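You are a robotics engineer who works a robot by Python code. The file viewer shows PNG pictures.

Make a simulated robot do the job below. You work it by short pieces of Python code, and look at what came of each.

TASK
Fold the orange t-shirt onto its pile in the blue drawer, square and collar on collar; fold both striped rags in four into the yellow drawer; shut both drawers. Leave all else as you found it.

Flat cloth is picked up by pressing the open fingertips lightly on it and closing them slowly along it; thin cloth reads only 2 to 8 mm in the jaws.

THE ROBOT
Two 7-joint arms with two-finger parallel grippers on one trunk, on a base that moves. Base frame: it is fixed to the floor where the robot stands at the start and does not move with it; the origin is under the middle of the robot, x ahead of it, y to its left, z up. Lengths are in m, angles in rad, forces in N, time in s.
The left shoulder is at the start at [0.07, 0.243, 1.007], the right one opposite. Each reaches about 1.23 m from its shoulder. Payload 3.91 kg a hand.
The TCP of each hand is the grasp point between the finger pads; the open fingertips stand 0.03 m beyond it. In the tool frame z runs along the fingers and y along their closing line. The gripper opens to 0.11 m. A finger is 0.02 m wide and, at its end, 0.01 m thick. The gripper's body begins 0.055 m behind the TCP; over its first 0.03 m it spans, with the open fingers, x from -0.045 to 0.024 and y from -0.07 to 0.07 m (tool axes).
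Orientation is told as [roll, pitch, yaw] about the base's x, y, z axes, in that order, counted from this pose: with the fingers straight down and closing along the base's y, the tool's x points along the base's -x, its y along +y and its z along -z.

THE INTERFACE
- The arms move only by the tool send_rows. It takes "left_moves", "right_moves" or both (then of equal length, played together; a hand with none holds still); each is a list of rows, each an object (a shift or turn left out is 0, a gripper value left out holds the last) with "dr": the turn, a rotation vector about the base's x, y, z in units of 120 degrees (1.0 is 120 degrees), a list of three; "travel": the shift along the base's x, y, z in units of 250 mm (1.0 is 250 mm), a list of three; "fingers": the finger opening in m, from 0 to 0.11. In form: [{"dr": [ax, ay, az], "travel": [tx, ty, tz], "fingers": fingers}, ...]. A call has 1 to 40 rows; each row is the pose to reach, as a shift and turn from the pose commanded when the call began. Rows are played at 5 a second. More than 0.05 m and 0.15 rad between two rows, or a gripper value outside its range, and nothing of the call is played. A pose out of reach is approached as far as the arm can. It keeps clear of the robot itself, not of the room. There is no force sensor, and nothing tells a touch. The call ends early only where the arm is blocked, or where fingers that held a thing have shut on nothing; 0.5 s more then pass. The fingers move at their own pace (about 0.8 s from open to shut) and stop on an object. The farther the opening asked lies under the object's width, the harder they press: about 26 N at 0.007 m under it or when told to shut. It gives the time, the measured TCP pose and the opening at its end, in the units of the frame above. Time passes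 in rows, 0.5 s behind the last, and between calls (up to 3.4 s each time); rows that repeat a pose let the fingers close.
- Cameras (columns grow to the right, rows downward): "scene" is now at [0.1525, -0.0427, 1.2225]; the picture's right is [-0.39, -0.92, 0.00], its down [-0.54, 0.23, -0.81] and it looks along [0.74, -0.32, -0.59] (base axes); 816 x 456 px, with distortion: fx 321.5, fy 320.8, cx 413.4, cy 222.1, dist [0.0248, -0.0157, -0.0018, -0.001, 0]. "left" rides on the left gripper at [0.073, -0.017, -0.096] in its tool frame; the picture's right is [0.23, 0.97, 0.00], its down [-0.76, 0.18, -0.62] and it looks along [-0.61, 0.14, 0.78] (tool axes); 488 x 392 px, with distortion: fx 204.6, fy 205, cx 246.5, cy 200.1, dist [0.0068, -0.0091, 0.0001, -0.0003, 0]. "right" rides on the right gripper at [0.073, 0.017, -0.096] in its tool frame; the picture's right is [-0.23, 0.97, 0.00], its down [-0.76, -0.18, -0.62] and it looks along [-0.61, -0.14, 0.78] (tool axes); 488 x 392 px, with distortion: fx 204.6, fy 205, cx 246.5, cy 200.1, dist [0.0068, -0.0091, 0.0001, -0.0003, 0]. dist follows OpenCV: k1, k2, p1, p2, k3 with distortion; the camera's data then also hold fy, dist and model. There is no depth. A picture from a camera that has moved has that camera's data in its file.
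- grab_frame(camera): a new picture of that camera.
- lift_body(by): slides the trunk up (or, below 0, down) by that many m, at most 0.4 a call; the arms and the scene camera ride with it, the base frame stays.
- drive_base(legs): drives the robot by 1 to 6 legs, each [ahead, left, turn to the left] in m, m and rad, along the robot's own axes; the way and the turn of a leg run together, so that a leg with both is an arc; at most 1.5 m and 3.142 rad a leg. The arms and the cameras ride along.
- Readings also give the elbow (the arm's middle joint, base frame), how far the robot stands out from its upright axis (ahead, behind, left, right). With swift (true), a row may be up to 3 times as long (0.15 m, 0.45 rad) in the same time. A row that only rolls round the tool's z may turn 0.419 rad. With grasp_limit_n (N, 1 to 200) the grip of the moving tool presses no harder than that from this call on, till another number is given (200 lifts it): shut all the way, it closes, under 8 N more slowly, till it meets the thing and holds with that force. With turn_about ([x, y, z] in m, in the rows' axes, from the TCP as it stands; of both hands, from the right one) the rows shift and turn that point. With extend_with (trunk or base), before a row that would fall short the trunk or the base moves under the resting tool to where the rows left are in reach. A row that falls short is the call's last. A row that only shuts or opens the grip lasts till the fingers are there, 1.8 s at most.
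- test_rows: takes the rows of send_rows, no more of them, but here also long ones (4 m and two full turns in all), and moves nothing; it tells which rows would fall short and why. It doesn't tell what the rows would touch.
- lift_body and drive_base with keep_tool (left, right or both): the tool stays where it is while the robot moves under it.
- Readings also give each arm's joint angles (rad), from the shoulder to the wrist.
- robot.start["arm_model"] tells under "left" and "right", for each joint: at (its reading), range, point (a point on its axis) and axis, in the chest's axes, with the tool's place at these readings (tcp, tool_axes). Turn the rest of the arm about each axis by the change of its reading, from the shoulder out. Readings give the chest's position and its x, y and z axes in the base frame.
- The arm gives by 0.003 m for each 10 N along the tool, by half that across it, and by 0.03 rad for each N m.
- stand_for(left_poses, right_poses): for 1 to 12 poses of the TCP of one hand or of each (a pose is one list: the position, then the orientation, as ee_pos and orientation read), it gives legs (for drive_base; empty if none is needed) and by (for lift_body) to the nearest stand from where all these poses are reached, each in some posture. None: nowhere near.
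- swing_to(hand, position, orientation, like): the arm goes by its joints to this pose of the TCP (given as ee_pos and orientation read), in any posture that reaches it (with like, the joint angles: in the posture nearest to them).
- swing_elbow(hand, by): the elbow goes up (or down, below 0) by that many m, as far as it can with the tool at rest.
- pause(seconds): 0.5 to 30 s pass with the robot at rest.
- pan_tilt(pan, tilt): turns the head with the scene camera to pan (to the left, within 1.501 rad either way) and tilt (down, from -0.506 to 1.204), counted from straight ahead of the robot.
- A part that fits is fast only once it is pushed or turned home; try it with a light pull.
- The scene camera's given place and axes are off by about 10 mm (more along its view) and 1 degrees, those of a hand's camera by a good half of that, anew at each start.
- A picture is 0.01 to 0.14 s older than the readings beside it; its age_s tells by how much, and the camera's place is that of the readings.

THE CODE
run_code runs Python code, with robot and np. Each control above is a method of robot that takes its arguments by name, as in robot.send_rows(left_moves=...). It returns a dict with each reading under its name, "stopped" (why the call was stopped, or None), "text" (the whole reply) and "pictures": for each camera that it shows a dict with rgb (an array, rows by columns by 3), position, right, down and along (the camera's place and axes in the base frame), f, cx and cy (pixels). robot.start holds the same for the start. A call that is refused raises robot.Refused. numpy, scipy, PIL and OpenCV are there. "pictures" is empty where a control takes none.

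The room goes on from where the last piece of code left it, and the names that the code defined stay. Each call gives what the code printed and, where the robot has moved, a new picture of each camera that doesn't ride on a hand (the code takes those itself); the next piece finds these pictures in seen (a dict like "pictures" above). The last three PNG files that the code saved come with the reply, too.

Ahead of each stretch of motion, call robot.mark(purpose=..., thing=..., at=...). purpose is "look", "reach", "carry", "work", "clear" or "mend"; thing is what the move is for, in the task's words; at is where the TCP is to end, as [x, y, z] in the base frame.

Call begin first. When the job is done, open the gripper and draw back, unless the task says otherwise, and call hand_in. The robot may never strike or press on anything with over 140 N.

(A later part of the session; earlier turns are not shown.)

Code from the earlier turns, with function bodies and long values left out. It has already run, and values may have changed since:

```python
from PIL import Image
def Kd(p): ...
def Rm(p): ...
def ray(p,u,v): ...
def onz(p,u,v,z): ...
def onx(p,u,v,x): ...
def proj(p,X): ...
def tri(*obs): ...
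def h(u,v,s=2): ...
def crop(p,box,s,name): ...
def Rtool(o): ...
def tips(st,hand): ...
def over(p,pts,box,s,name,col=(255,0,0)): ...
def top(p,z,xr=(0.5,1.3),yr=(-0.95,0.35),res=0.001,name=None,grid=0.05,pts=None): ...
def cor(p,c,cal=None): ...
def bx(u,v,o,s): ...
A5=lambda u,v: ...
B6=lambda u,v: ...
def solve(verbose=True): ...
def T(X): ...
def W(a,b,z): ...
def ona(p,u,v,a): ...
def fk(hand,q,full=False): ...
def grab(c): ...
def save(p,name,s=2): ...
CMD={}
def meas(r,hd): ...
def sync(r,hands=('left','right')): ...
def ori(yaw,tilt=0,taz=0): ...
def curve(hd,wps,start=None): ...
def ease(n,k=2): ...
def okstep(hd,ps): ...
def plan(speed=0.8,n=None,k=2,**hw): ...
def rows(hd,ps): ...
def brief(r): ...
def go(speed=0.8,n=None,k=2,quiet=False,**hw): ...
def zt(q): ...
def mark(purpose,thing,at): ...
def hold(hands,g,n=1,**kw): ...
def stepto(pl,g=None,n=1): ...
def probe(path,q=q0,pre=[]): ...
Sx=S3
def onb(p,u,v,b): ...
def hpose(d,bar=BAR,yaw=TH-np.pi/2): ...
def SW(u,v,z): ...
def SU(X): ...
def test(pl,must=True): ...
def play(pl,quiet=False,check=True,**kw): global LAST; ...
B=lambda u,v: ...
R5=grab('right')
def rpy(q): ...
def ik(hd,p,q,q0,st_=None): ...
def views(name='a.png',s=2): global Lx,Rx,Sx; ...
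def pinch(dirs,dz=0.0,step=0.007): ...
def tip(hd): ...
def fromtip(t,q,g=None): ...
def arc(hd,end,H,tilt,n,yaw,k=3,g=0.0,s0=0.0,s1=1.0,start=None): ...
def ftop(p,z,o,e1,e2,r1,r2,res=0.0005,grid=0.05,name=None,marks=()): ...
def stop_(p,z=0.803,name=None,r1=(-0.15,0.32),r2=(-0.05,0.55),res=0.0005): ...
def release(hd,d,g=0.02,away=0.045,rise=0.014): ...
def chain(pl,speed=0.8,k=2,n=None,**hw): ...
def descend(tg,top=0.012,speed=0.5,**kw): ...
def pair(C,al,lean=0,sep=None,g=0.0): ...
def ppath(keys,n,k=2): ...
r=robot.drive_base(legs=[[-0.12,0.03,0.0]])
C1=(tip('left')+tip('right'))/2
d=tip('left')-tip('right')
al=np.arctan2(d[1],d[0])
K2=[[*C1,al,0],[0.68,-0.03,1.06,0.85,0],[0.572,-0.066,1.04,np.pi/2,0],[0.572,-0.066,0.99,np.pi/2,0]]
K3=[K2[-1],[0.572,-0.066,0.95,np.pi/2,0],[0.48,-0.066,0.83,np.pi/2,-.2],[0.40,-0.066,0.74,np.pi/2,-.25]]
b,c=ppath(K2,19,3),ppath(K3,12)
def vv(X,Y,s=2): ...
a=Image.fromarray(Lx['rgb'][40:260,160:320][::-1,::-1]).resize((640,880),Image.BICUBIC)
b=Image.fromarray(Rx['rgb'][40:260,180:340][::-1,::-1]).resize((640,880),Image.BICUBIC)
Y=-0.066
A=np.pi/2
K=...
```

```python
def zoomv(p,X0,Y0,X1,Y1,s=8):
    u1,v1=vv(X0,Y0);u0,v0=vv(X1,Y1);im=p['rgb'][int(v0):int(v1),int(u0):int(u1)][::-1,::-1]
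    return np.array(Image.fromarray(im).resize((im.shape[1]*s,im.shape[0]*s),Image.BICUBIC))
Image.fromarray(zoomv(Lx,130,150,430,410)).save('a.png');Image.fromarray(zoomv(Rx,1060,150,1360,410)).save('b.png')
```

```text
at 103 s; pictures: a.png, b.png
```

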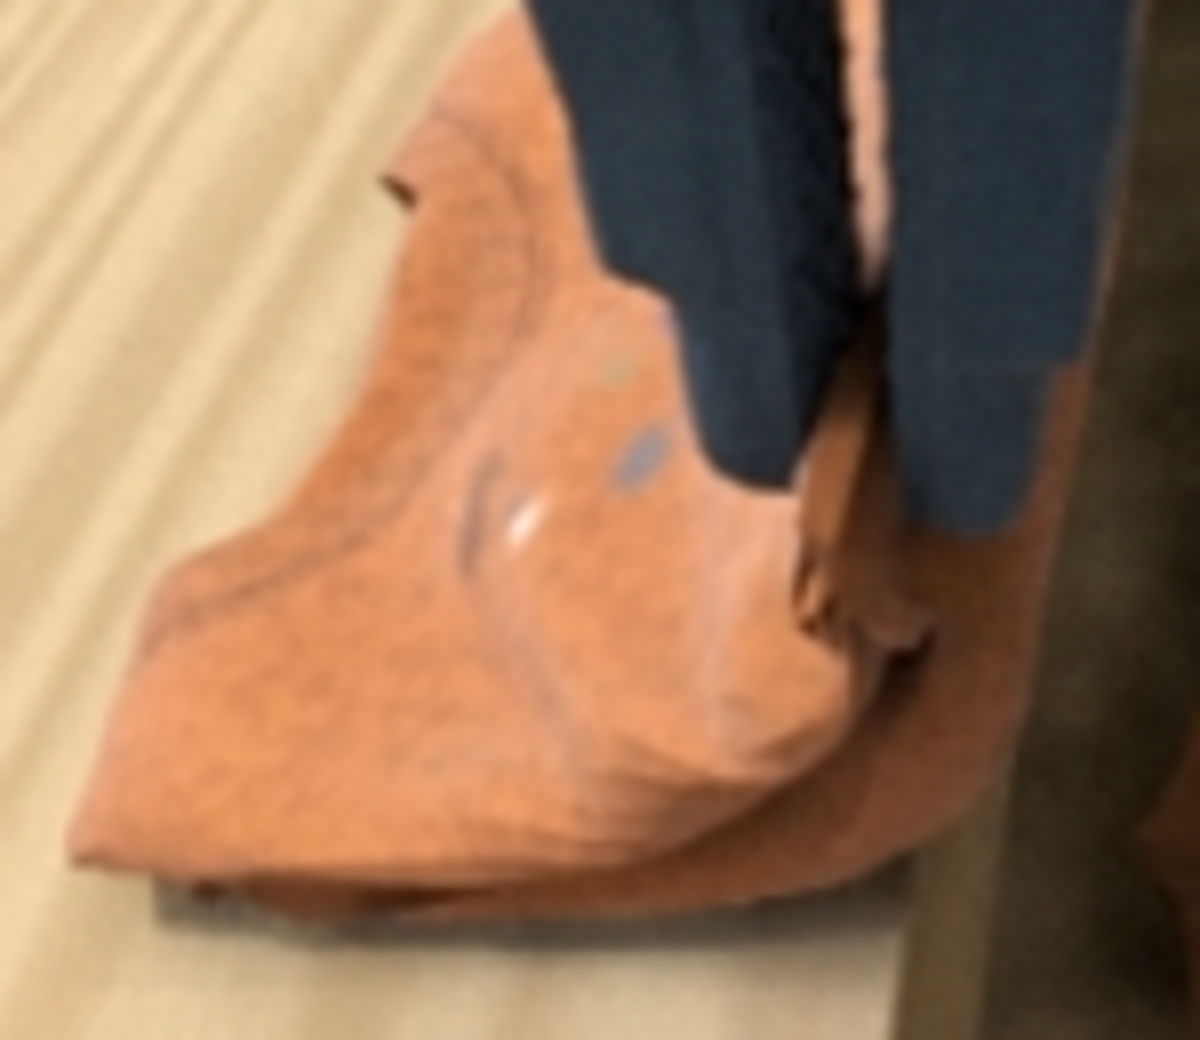

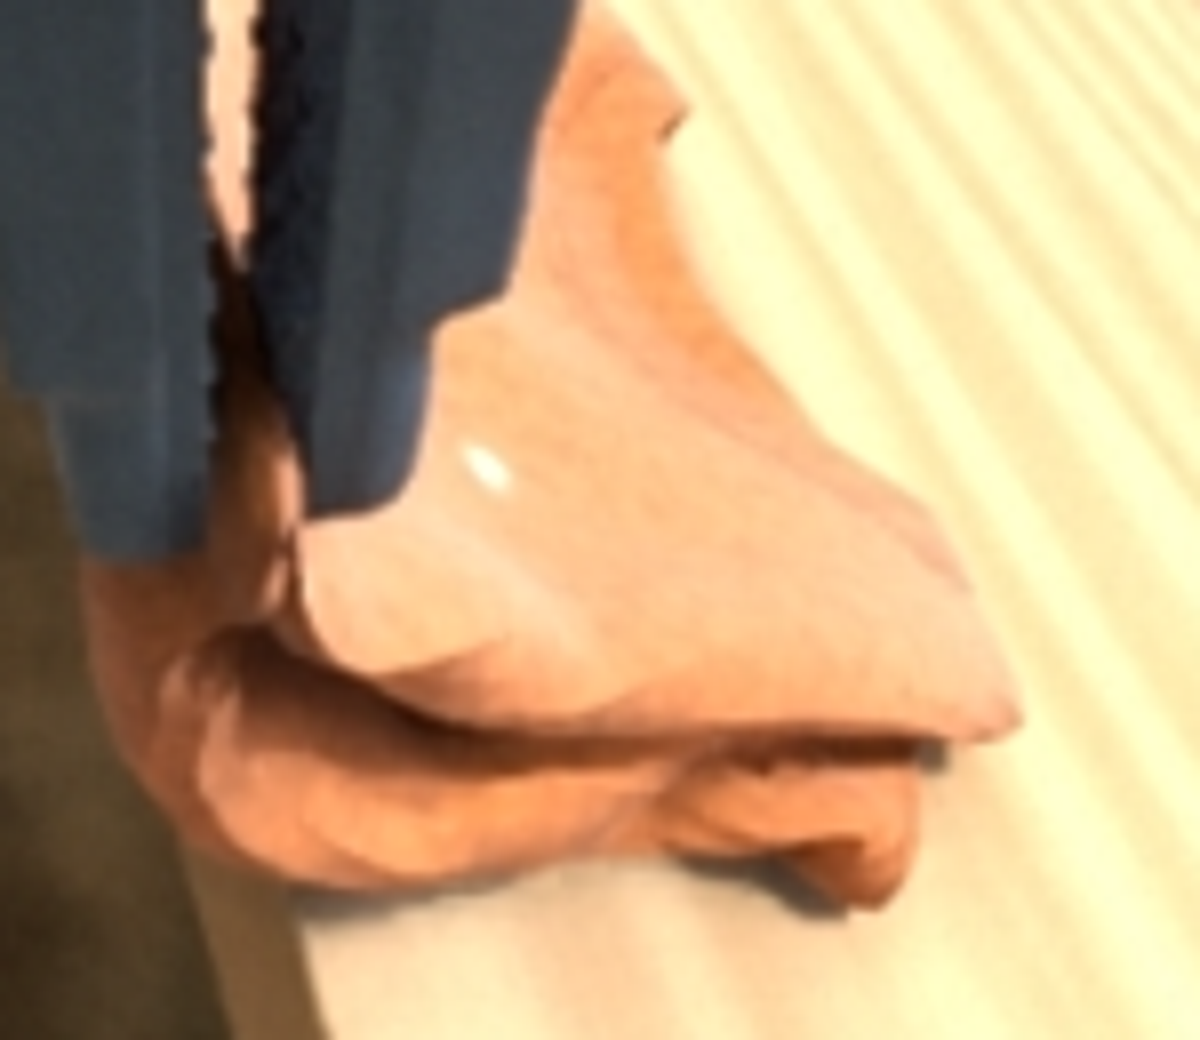

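```python
K=[[0.585,Y,0.878,A,-0.5],[0.55,Y,0.838,A,-0.55],[0.50,Y,0.808,A,-0.55],[0.46,Y,0.785,A,-0.5],[0.432,Y,0.762,A,-0.42]]
play(ppath(K,14,2))
views('a.png');crop(Sx,(290,170,470,385),6,'b.png')
```

```text
14 rows: every row is in reach
t 106.4 stopped: None
left [0.4185 0.0074 0.7896] T [ 0.418  -0.0222  0.7896] err mm [-1.3 -0.1  0.2] rot 0.002 gap 0.0065 q [1.281, 0.878, -2.044, 2.508, 0.456, -1.421, 0.22] elb [0.371, 0.486, 1.103]
right [ 0.4188 -0.1399  0.7896] T [ 0.4078 -0.1692  0.7896] err mm [-1.  -0.4  0.2] rot 0.003 gap 0.0068 q [1.333, 0.405, -2.039, 2.374, 0.644, -1.595, 0.597] elb [0.565, -0.569, 1.089]
at 107 s; pictures: scene, a.png, b.png
```

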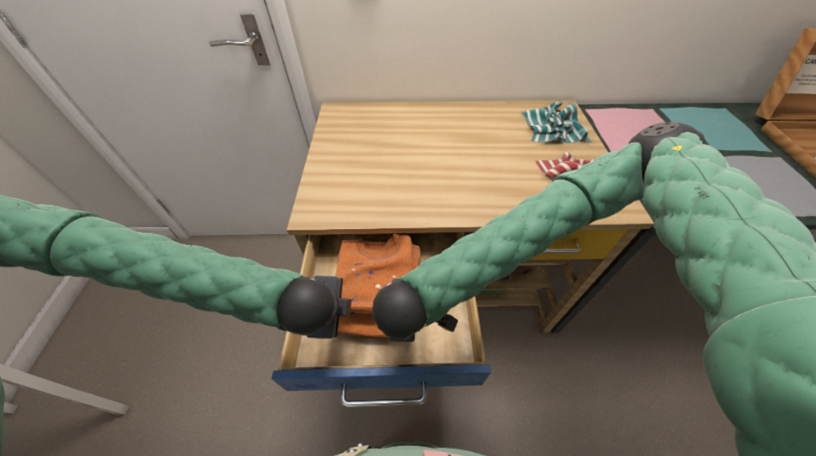

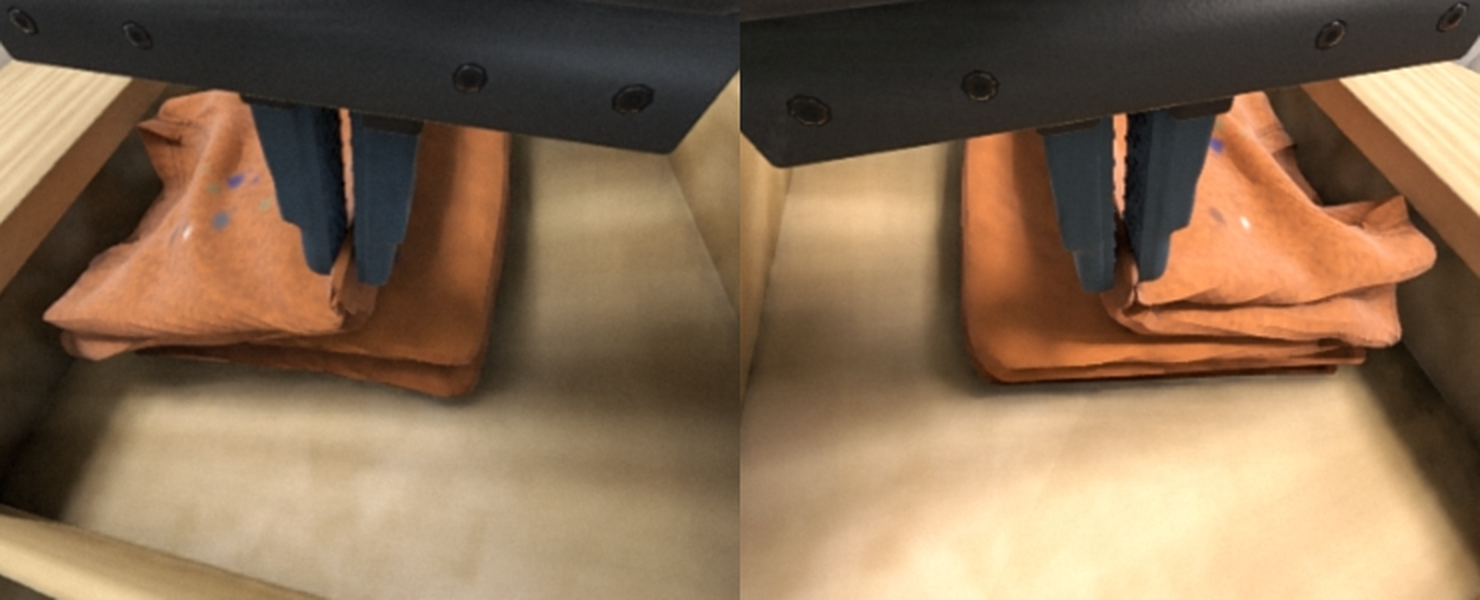

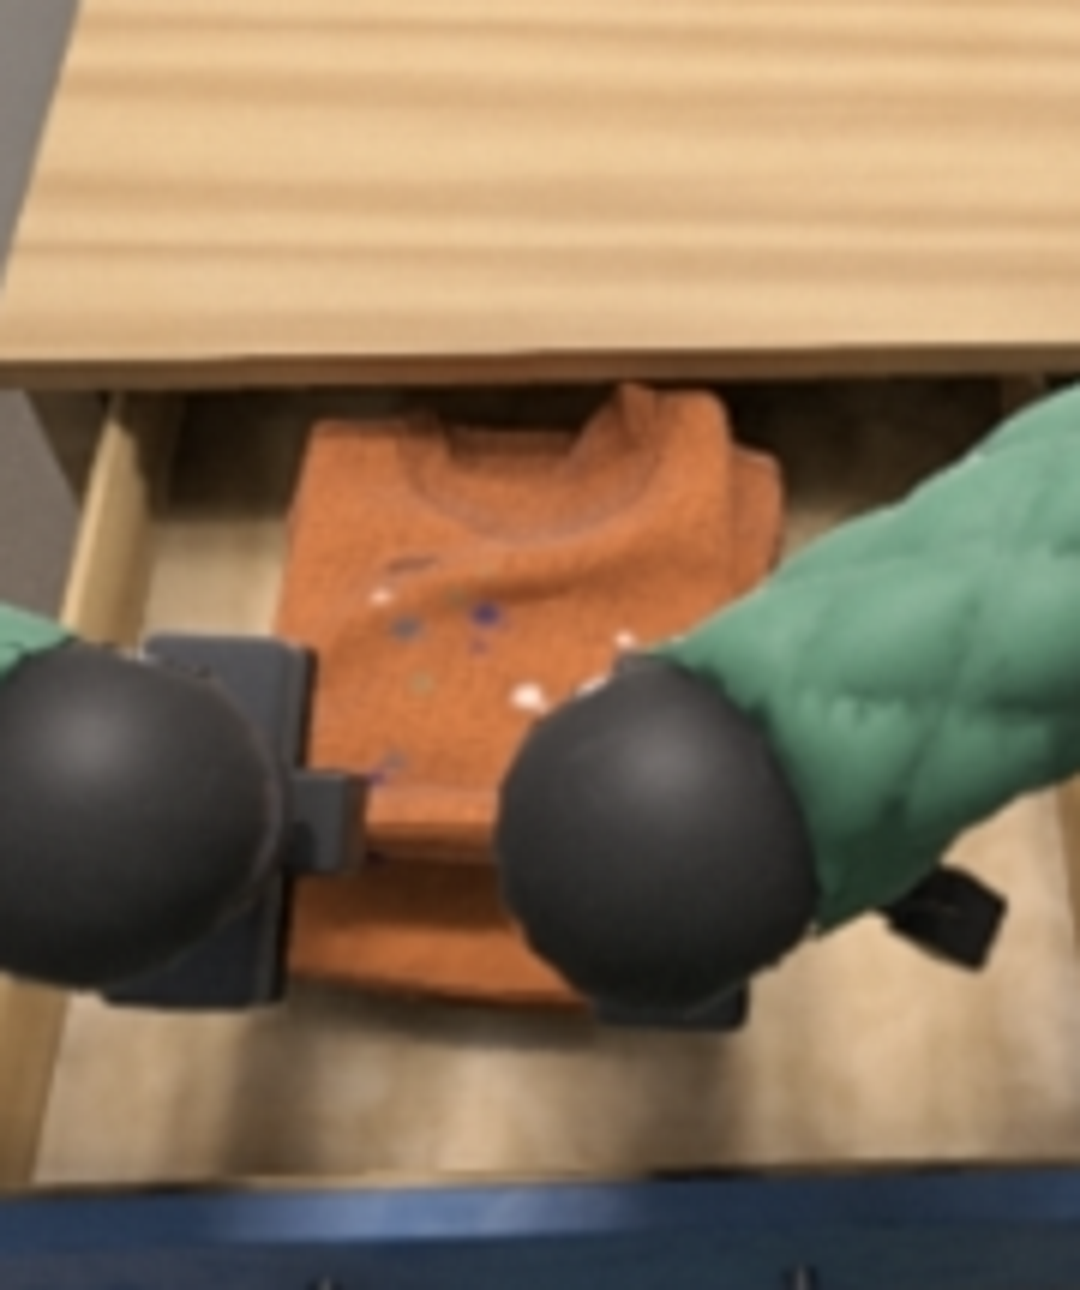

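```python
B=lambda u,v:bx(u,v,(290,170),6)
print('collar R',tri((Sx,*B(628,385)),(Lx,*vv(139,123)),(Rx,*vv(1403,197))))
print('shoulder L',tri((Sx,*B(315,424)),(Lx,*vv(44,318))))
print('shoulder R',tri((Sx,*B(718,398)),(Rx,*vv(1436,255))))
print('purple',tri((Sx,*B(485,613)),(Lx,*vv(235,181)),(Rx,*vv(1216,146))))
print('white small L',tri((Sx,*B(381,596)),(Lx,*vv(186,232))))
print('white small R',tri((Sx,*B(625,639)),(Rx,*vv(1246,223))))
print('hem R',tri((Sx,*B(778,463)),(Rx,*vv(1397,342))))
Image.fromarray(zoomv(Lx,20,70,420,410,6)).save('a.png');Image.fromarray(zoomv(Rx,1060,70,1460,410,6)).save('b.png')
```

```text
collar R (array([ 0.6258, -0.1003,  0.7769]), [0.0009, 0.0014, 0.0006])
shoulder L (array([0.6152, 0.0346, 0.7538]), [0.0015, 0.0015])
shoulder R (array([ 0.6257, -0.1373,  0.7709]), [0.0012, 0.0012])
purple (array([ 0.526 , -0.0505,  0.7534]), [0.001, 0.0008, 0.0006])
white small L (array([ 0.5261, -0.0091,  0.7632]), [0.0004, 0.0004])
white small R (array([ 0.5192, -0.107 ,  0.7507]), [0.0006, 0.0006])
hem R (array([ 0.6272, -0.1647,  0.7226]), [0.0004, 0.0004])
at 107 s; pictures: a.png, b.png
```

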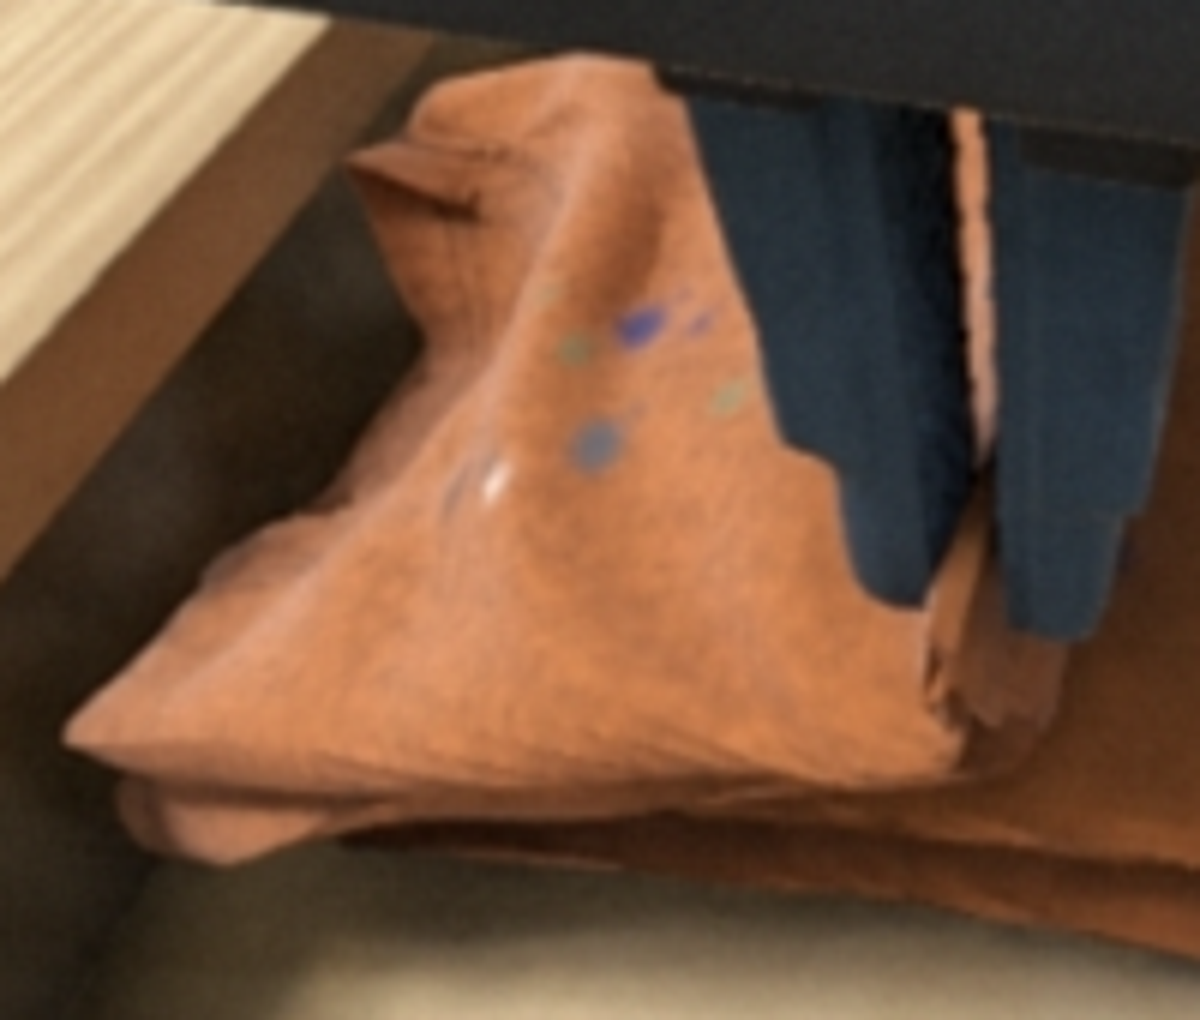

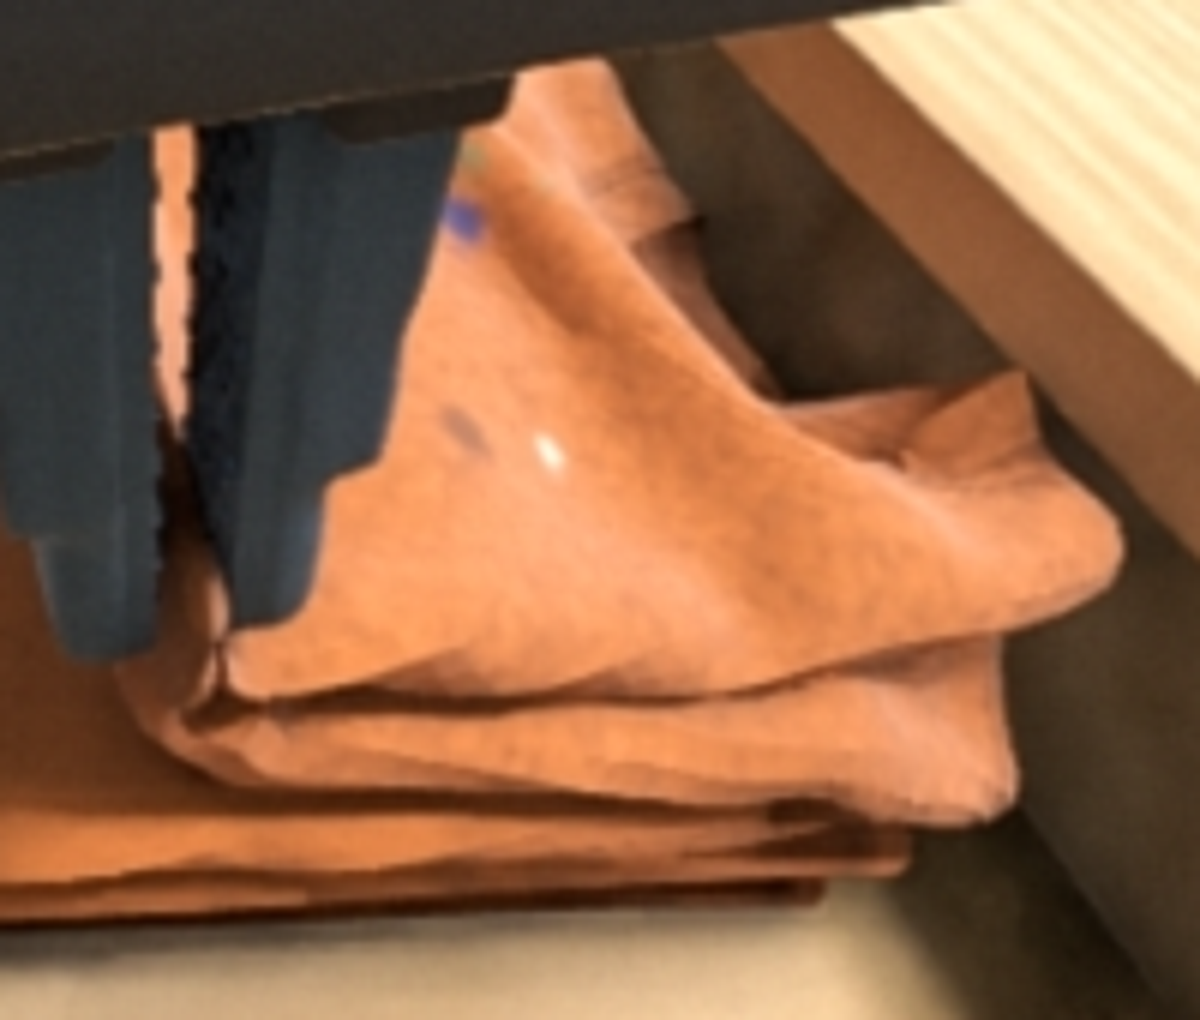

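```python
K=[[0.432,Y,0.762,A,-0.42],[0.417,Y,0.752,A,-0.34],[0.409,Y,0.742,A,-0.3]]
play(ppath(K,5,1))
views('a.png');crop(Sx,(290,170,470,385),6,'b.png')
```

```text
5 rows: every row is in reach
t 109.9 stopped: None
left [0.4003 0.008  0.7715] T [ 0.3999 -0.0203  0.7715] err mm [0.2 0.5 0.8] rot 0.0 gap 0.0068 q [1.265, 0.878, -2.044, 2.489, 0.56, -1.384, 0.192] elb [0.368, 0.485, 1.098]
right [ 0.4007 -0.1402  0.7719] T [ 0.3898 -0.1682  0.7719] err mm [ 0.6 -0.7  1.2] rot 0.004 gap 0.0068 q [1.299, 0.419, -2.023, 2.358, 0.723, -1.538, 0.567] elb [0.558, -0.576, 1.073]
at 110 s; pictures: scene, a.png, b.png
```

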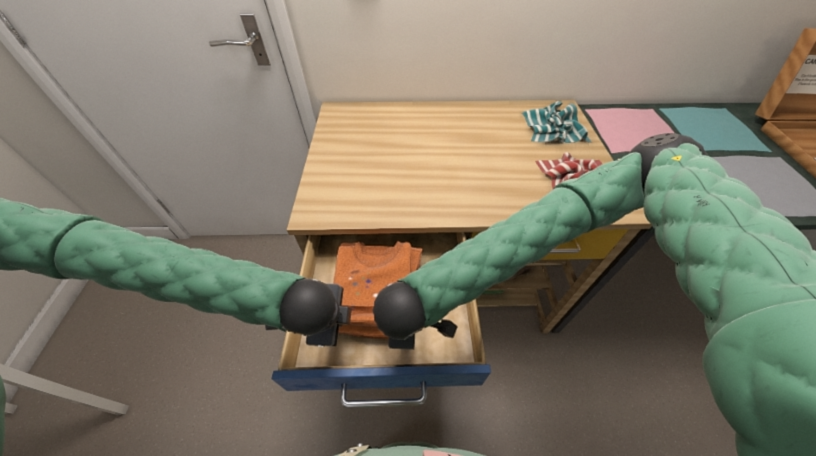

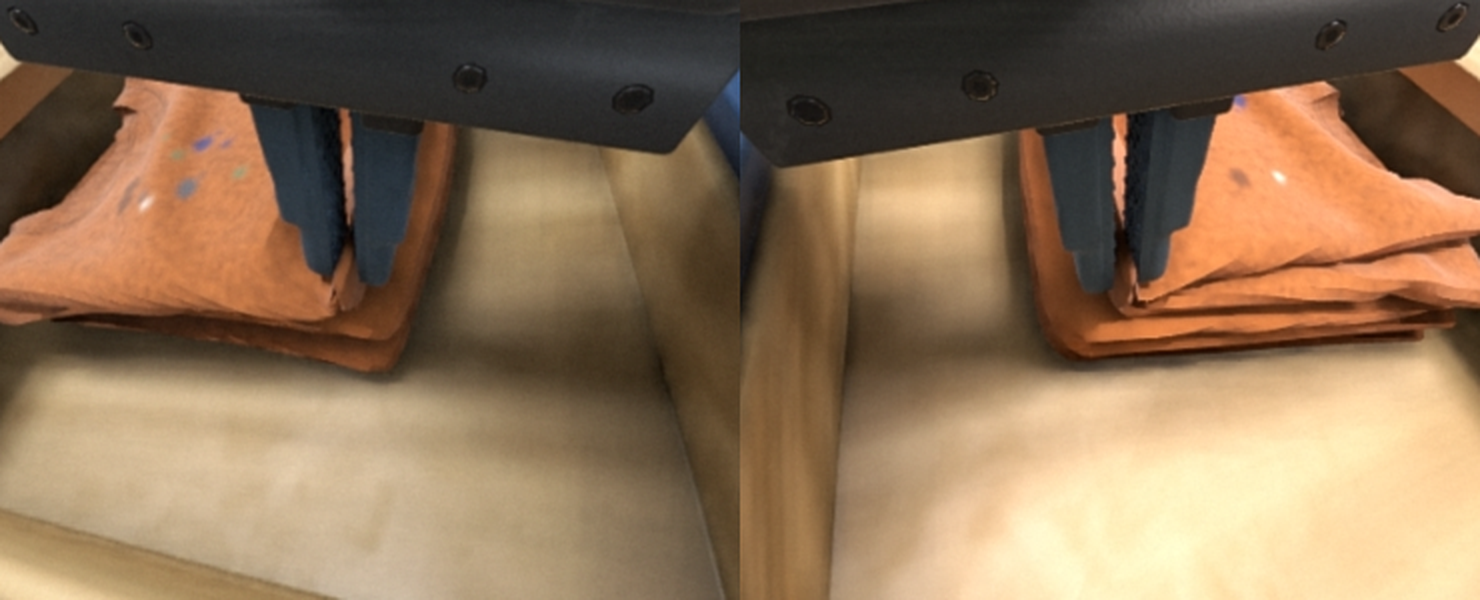

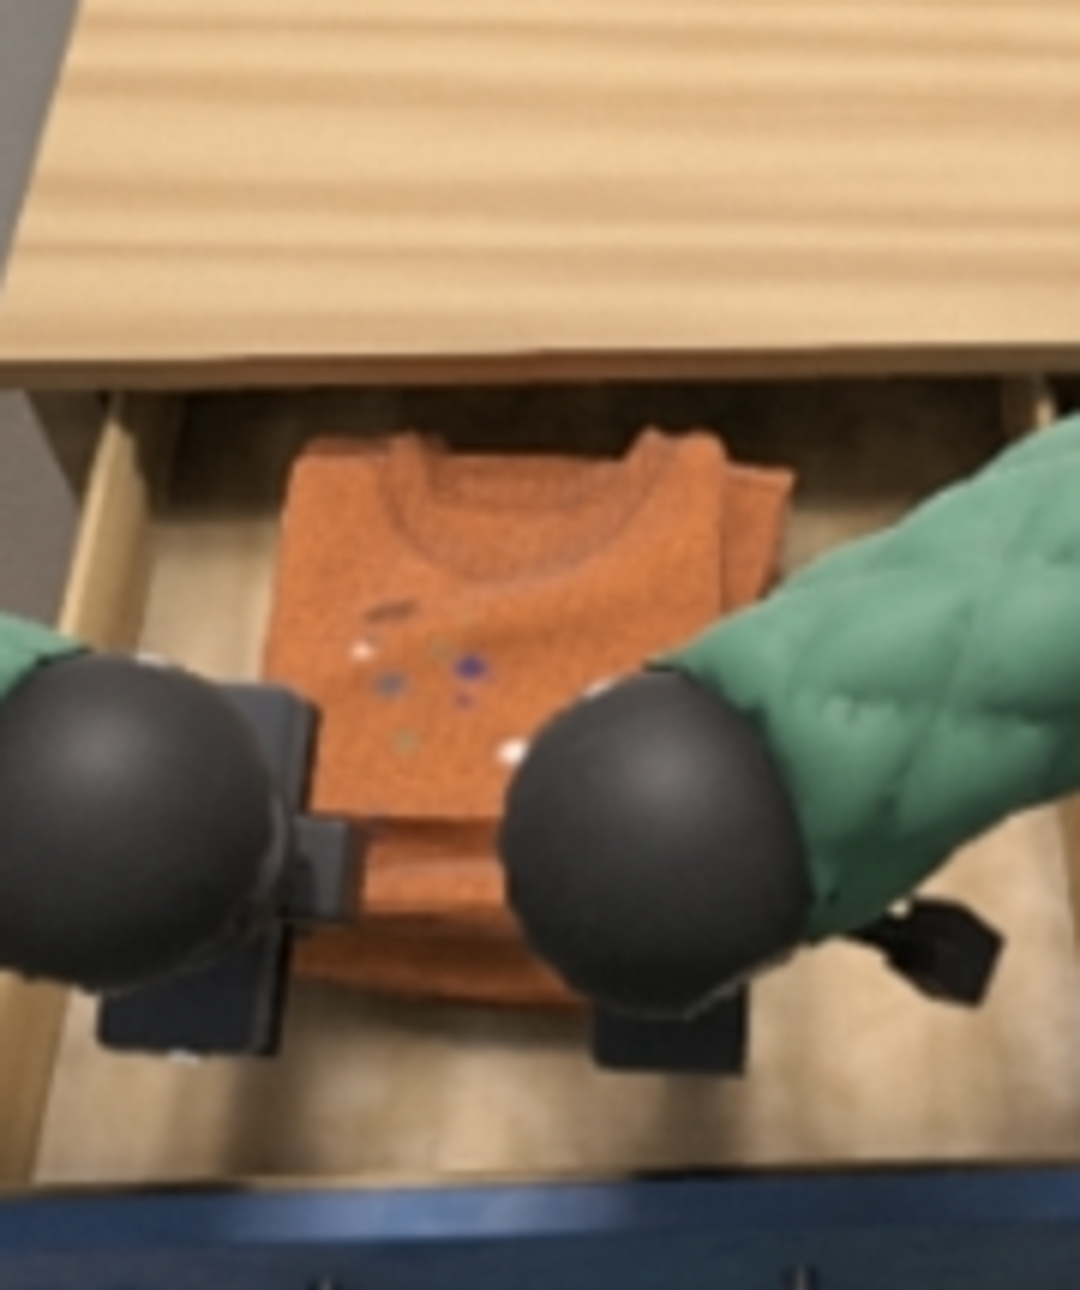

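```python
print('purple',tri((Sx,*B(470,666)),(Lx,*vv(203,144)),(Rx,*vv(1240,103))))
print('blue',tri((Sx,*B(391,684)),(Lx,*vv(186,188))))
print('white small L',tri((Sx,*B(362,651)),(Lx,*vv(146,204))))
print('white small R',tri((Sx,*B(598,684)),(Rx,*vv(1279,177))))
print('collar R',tri((Sx,*B(652,431)),(Lx,*vv(112,105))))
print('collar L',tri((Sx,*B(410,434)),(Rx,*vv(1340,92))))
def full(p,s=3): im=Image.fromarray(p['rgb'][60:280][::-1,::-1]);return np.array(im.resize((im.width*s,im.height*s),Image.LANCZOS))
Image.fromarray(np.vstack([full(Lx),full(Rx)])).save('a.png')
```

```text
purple (array([ 0.5025, -0.048 ,  0.7525]), [0.0014, 0.001, 0.001])
blue (array([ 0.492 , -0.0173,  0.7543]), [0.0002, 0.0002])
white small L (array([ 0.5034, -0.0047,  0.7586]), [0.0005, 0.0005])
white small R (array([ 0.502 , -0.0983,  0.7462]), [0.0018, 0.0018])
collar R (array([ 0.6259, -0.1094,  0.745 ]), [0.0002, 0.0002])
collar L (array([ 0.6224, -0.0033,  0.7416]), [0.0008, 0.0008])
at 110 s; pictures: a.png
```

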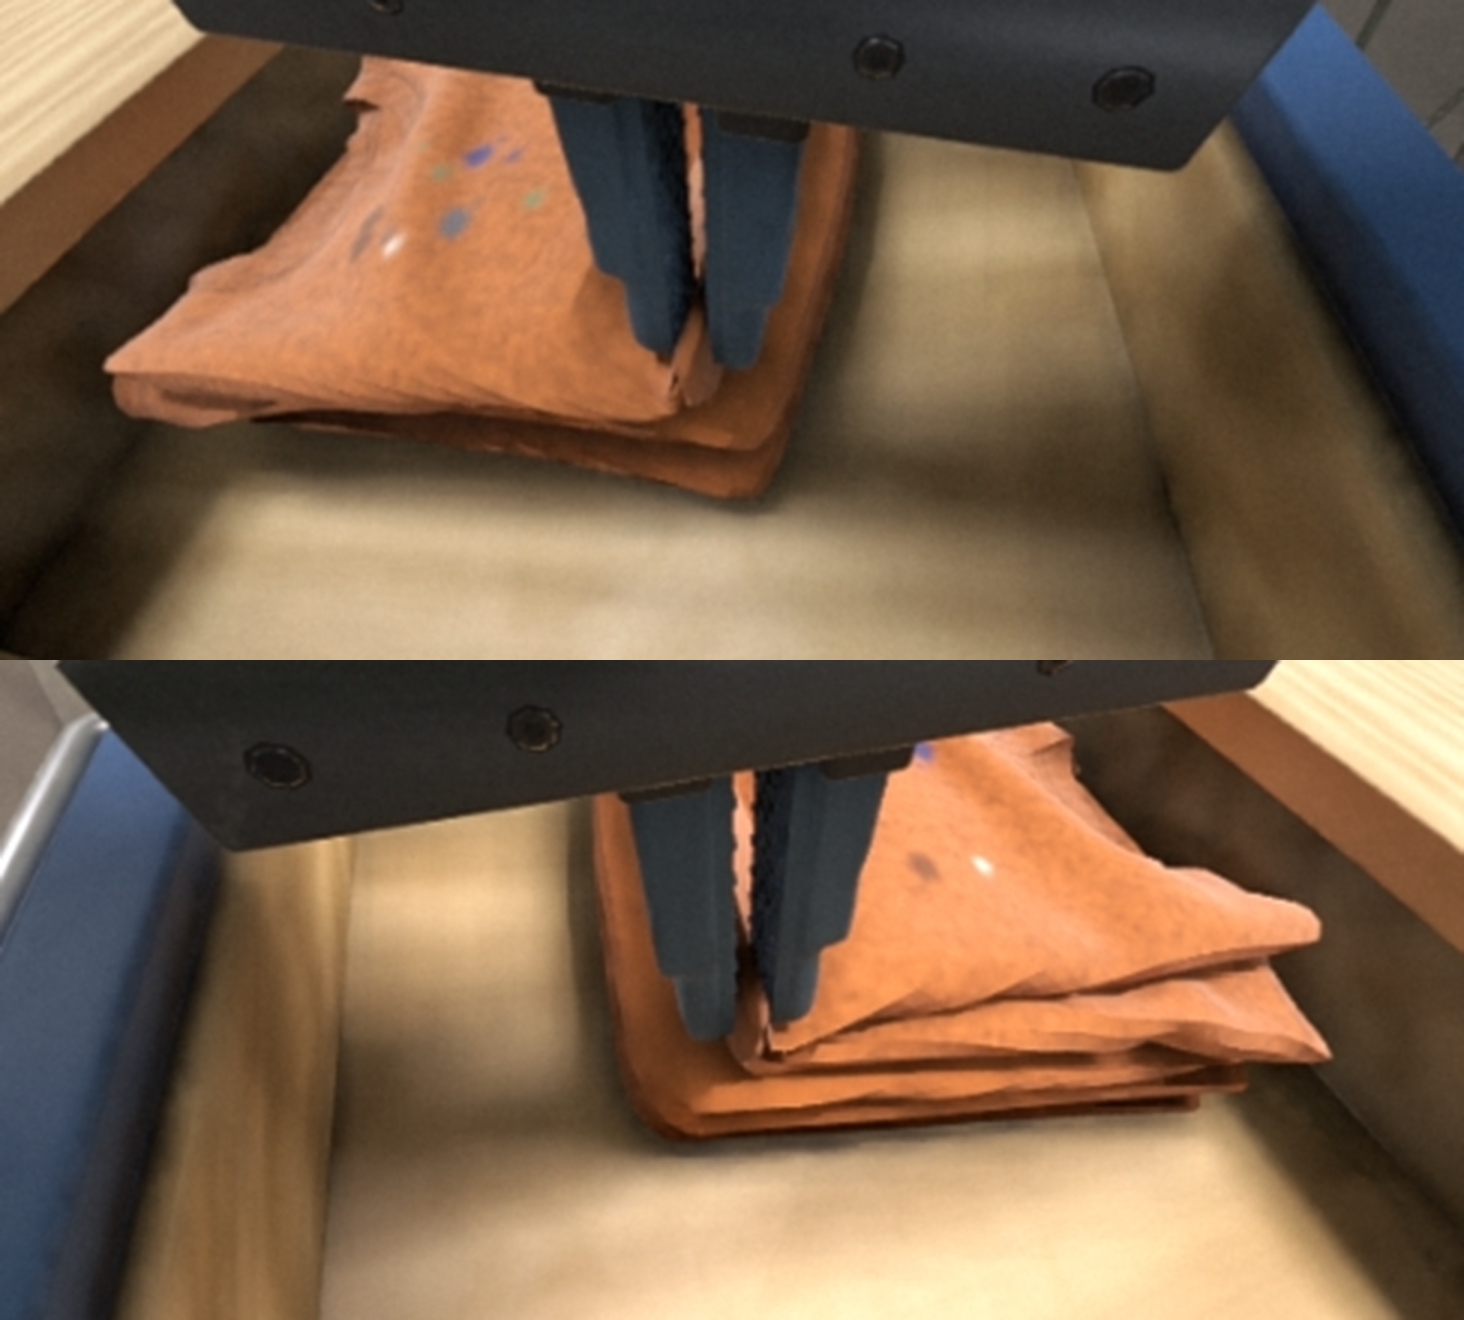

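```python
pl={}
for hd in('left','right'):
    p,q=CMD[hd];sh=np.array([-0.009,0,0.0005]);q2=pair([0,0,0],A,-0.22)[hd][1]
    t=tip(hd)
    pl[hd]=[fromtip(t+sh*.5,q2,0.028),fromtip(t+sh,q2,0.028),fromtip(t+sh+[-.003,0,.006],q2,0.028),fromtip(t+sh+[-.008,0,.022],pair([0,0,0],A,-0.1)[hd][1],0.028),fromtip(t+sh+[-.005,0,.05],pair([0,0,0],A,0.02)[hd][1],0.028)]
pl=chain(pl,k=2,left=[(np.array([0.45,0.03,0.88]),ori(-np.pi/2),0.036),(np.array([0.58,0.06,0.96]),ori(-np.pi/2),0.036)],right=[(np.array([0.45,-0.18,0.88]),ori(np.pi/2),0.036),(np.array([0.58,-0.33,0.98]),ori(0.8),0.036)])
mark('clear','orange t-shirt',pl['left'][-1][0])
play(pl)
views('a.png');crop(Sx,(290,200,470,385),7,'b.png')
Image.fromarray(np.hstack([top(c,0.745,xr=(0.33,0.68),yr=(-0.22,0.1),res=0.0005) for c in(Sx,Lx)])).save('c.png')
```

```text
16 rows: every row is in reach
t 114.7 stopped: None
left [0.5791 0.0596 0.9598] T [0.5819 0.0185 0.9598] err mm [-0.9 -0.4 -0.2] rot 0.006 gap 0.0357 q [1.646, 0.944, -1.812, 2.21, 1.494, -1.401, -0.354] elb [0.365, 0.507, 1.243]
right [ 0.5796 -0.3297  0.98  ] T [ 0.5548 -0.3699  0.98  ] err mm [-0.4  0.3  0. ] rot 0.006 gap 0.0347 q [1.585, 0.944, -1.7, 2.258, 1.492, -1.466, 0.564] elb [0.432, -0.81, 1.226]
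at 115 s; pictures: scene, a.png, b.png, c.png
```

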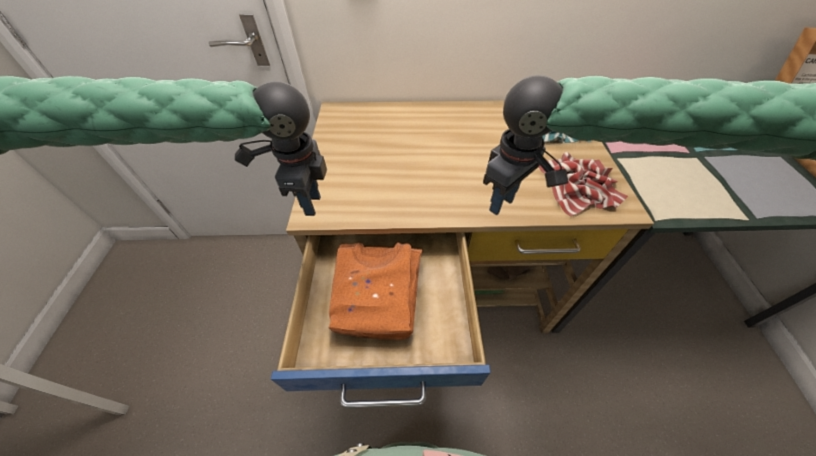

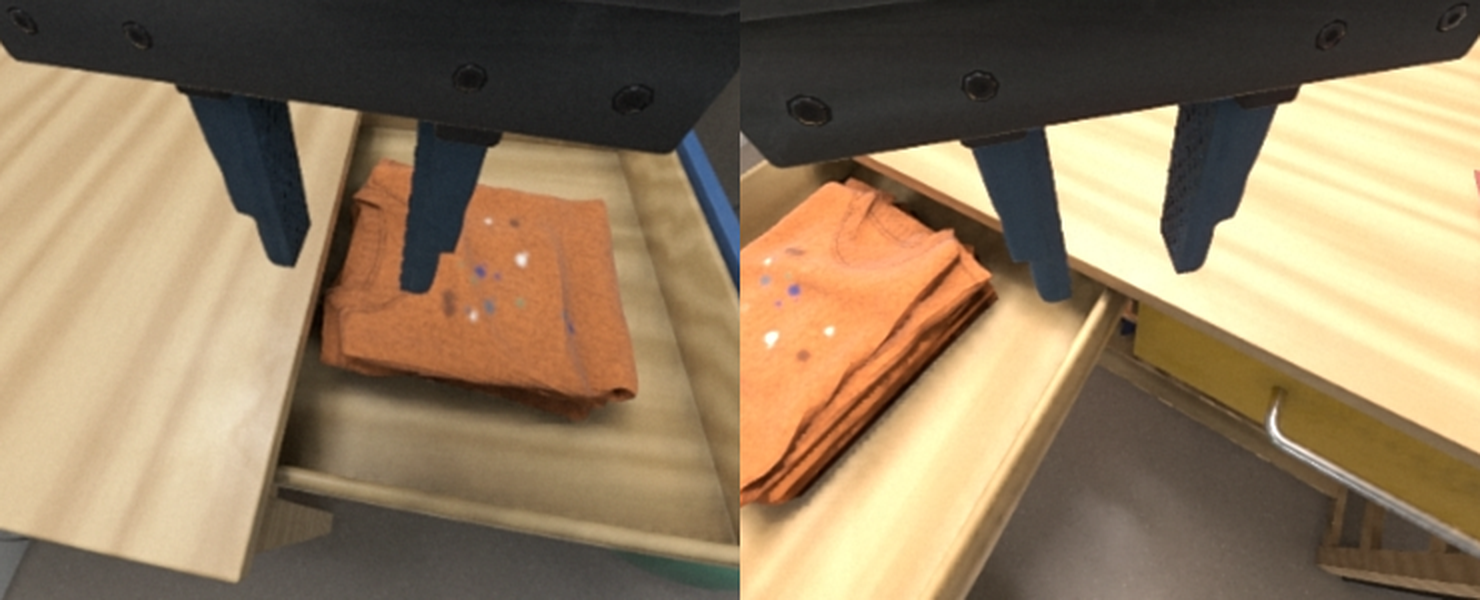

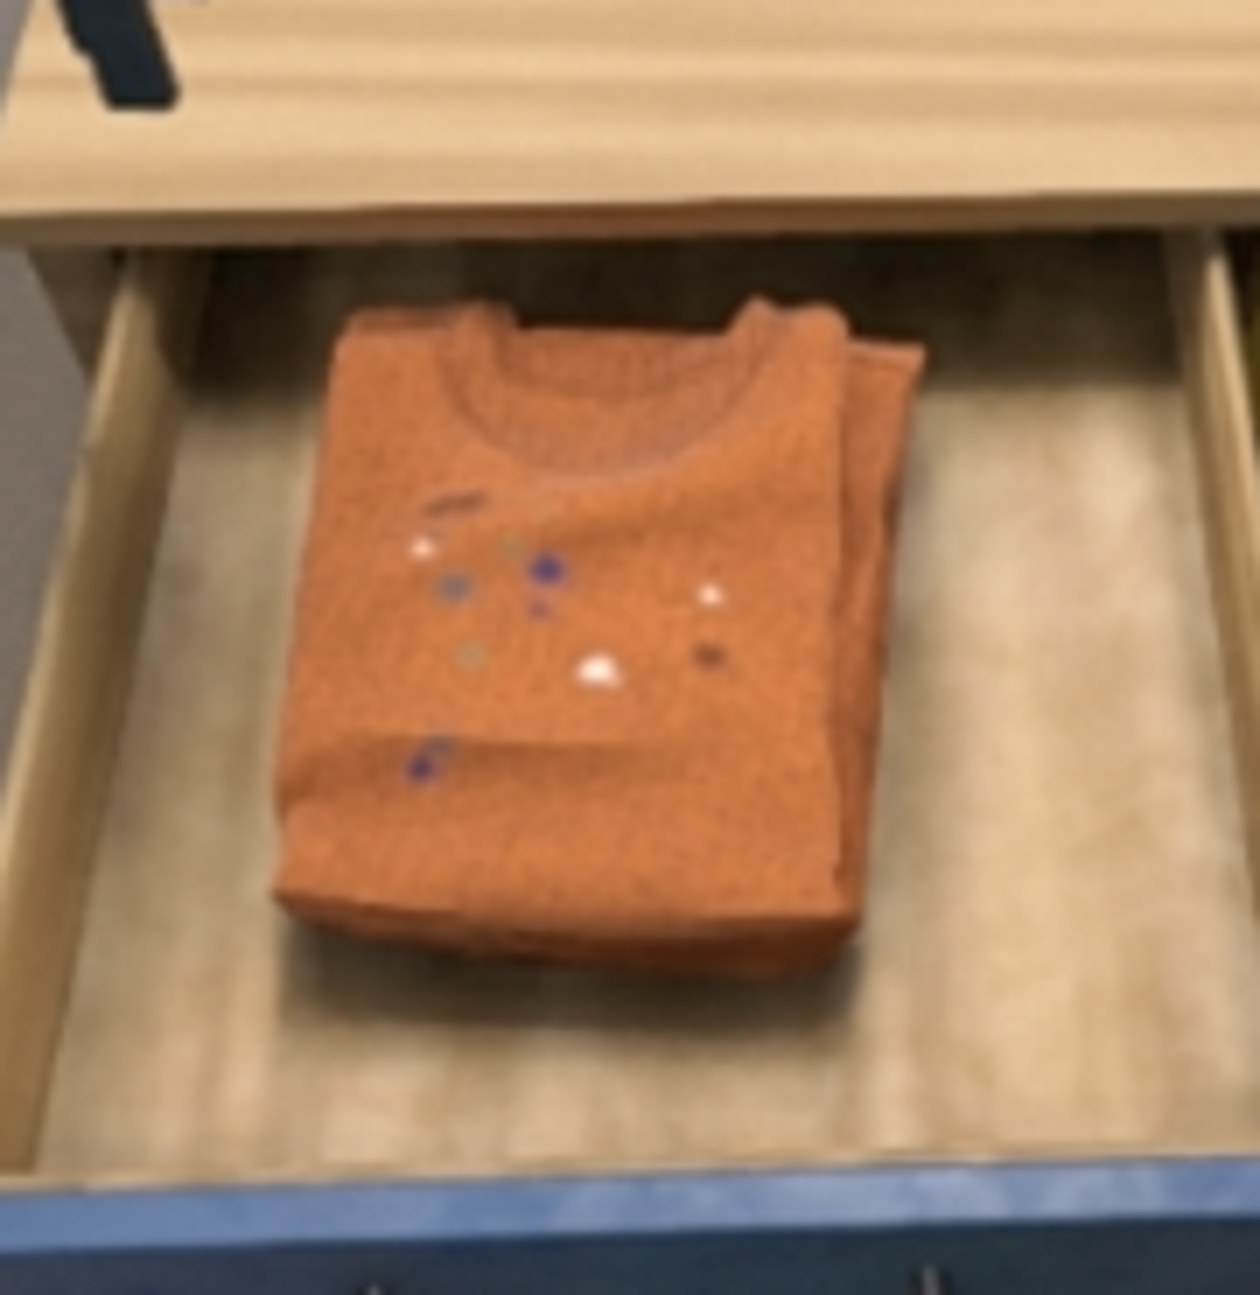

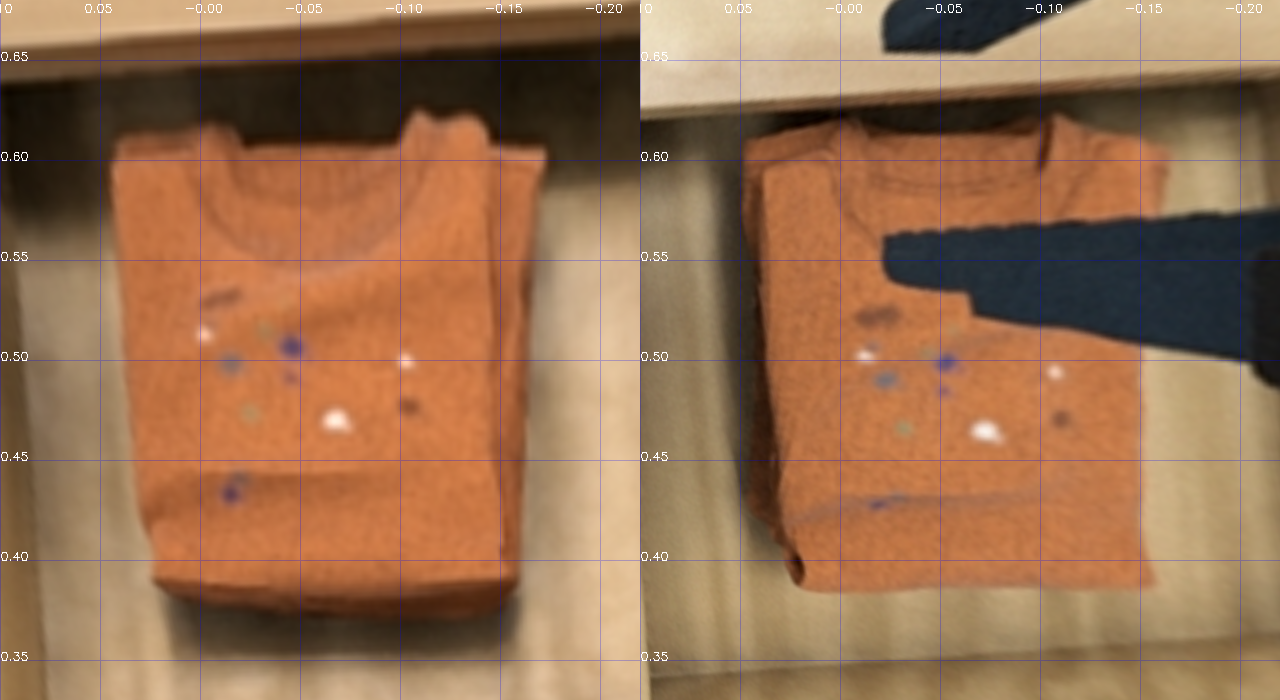

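```python
mark('reach','striped rags',[0.72,-0.60,0.98])
r=robot.drive_base(legs=[[0.135,-0.285,0.015]]);LAST=r;print(r['text']);sync(r)
Sx=grab('scene');Rx=grab('right');Lx=grab('left')
save(Sx,'a.png');save(Rx,'b.png')
Image.fromarray(np.hstack([top(c,0.803,xr=(0.63,1.25),yr=(-0.78,-0.44),res=0.0007) for c in(Sx,R5,Rx)])).save('c.png')
```

```text
time: 117.5
left_ee_pos: [0.7259, -0.2058, 0.9599]
left_orientation: [-0.005, 0.002, -1.555]
left_finger_gap: 0.0357
left_joint angles: [1.646, 0.944, -1.812, 2.211, 1.494, -1.401, -0.354]
left_elbow: [0.504, 0.238, 1.243]
right_ee_pos: [0.7335, -0.5951, 0.9802]
right_orientation: [0.0, -0.002, 0.822]
right_finger_gap: 0.0347
right_joint angles: [1.587, 0.942, -1.7, 2.258, 1.494, -1.471, 0.565]
right_elbow: [0.596, -1.077, 1.227]
trunk travel left (down, up): [-0.671, 0.269]
robot x, y, heading: [0.137, -0.4486, 0.067]
stands out: [0.66, 0.27, 0.74, 0.74]
chest position: [0.1446, -0.4482, 1.2254]
chest axes: [[0.9976, 0.0687, -0.0087], [-0.0687, 0.9976, 0.0001], [0.0087, 0.0005, 1.0]]
head pan, tilt: [-0.002, 0.86]
at 117 s; pictures: scene, a.png, b.png, c.png
```

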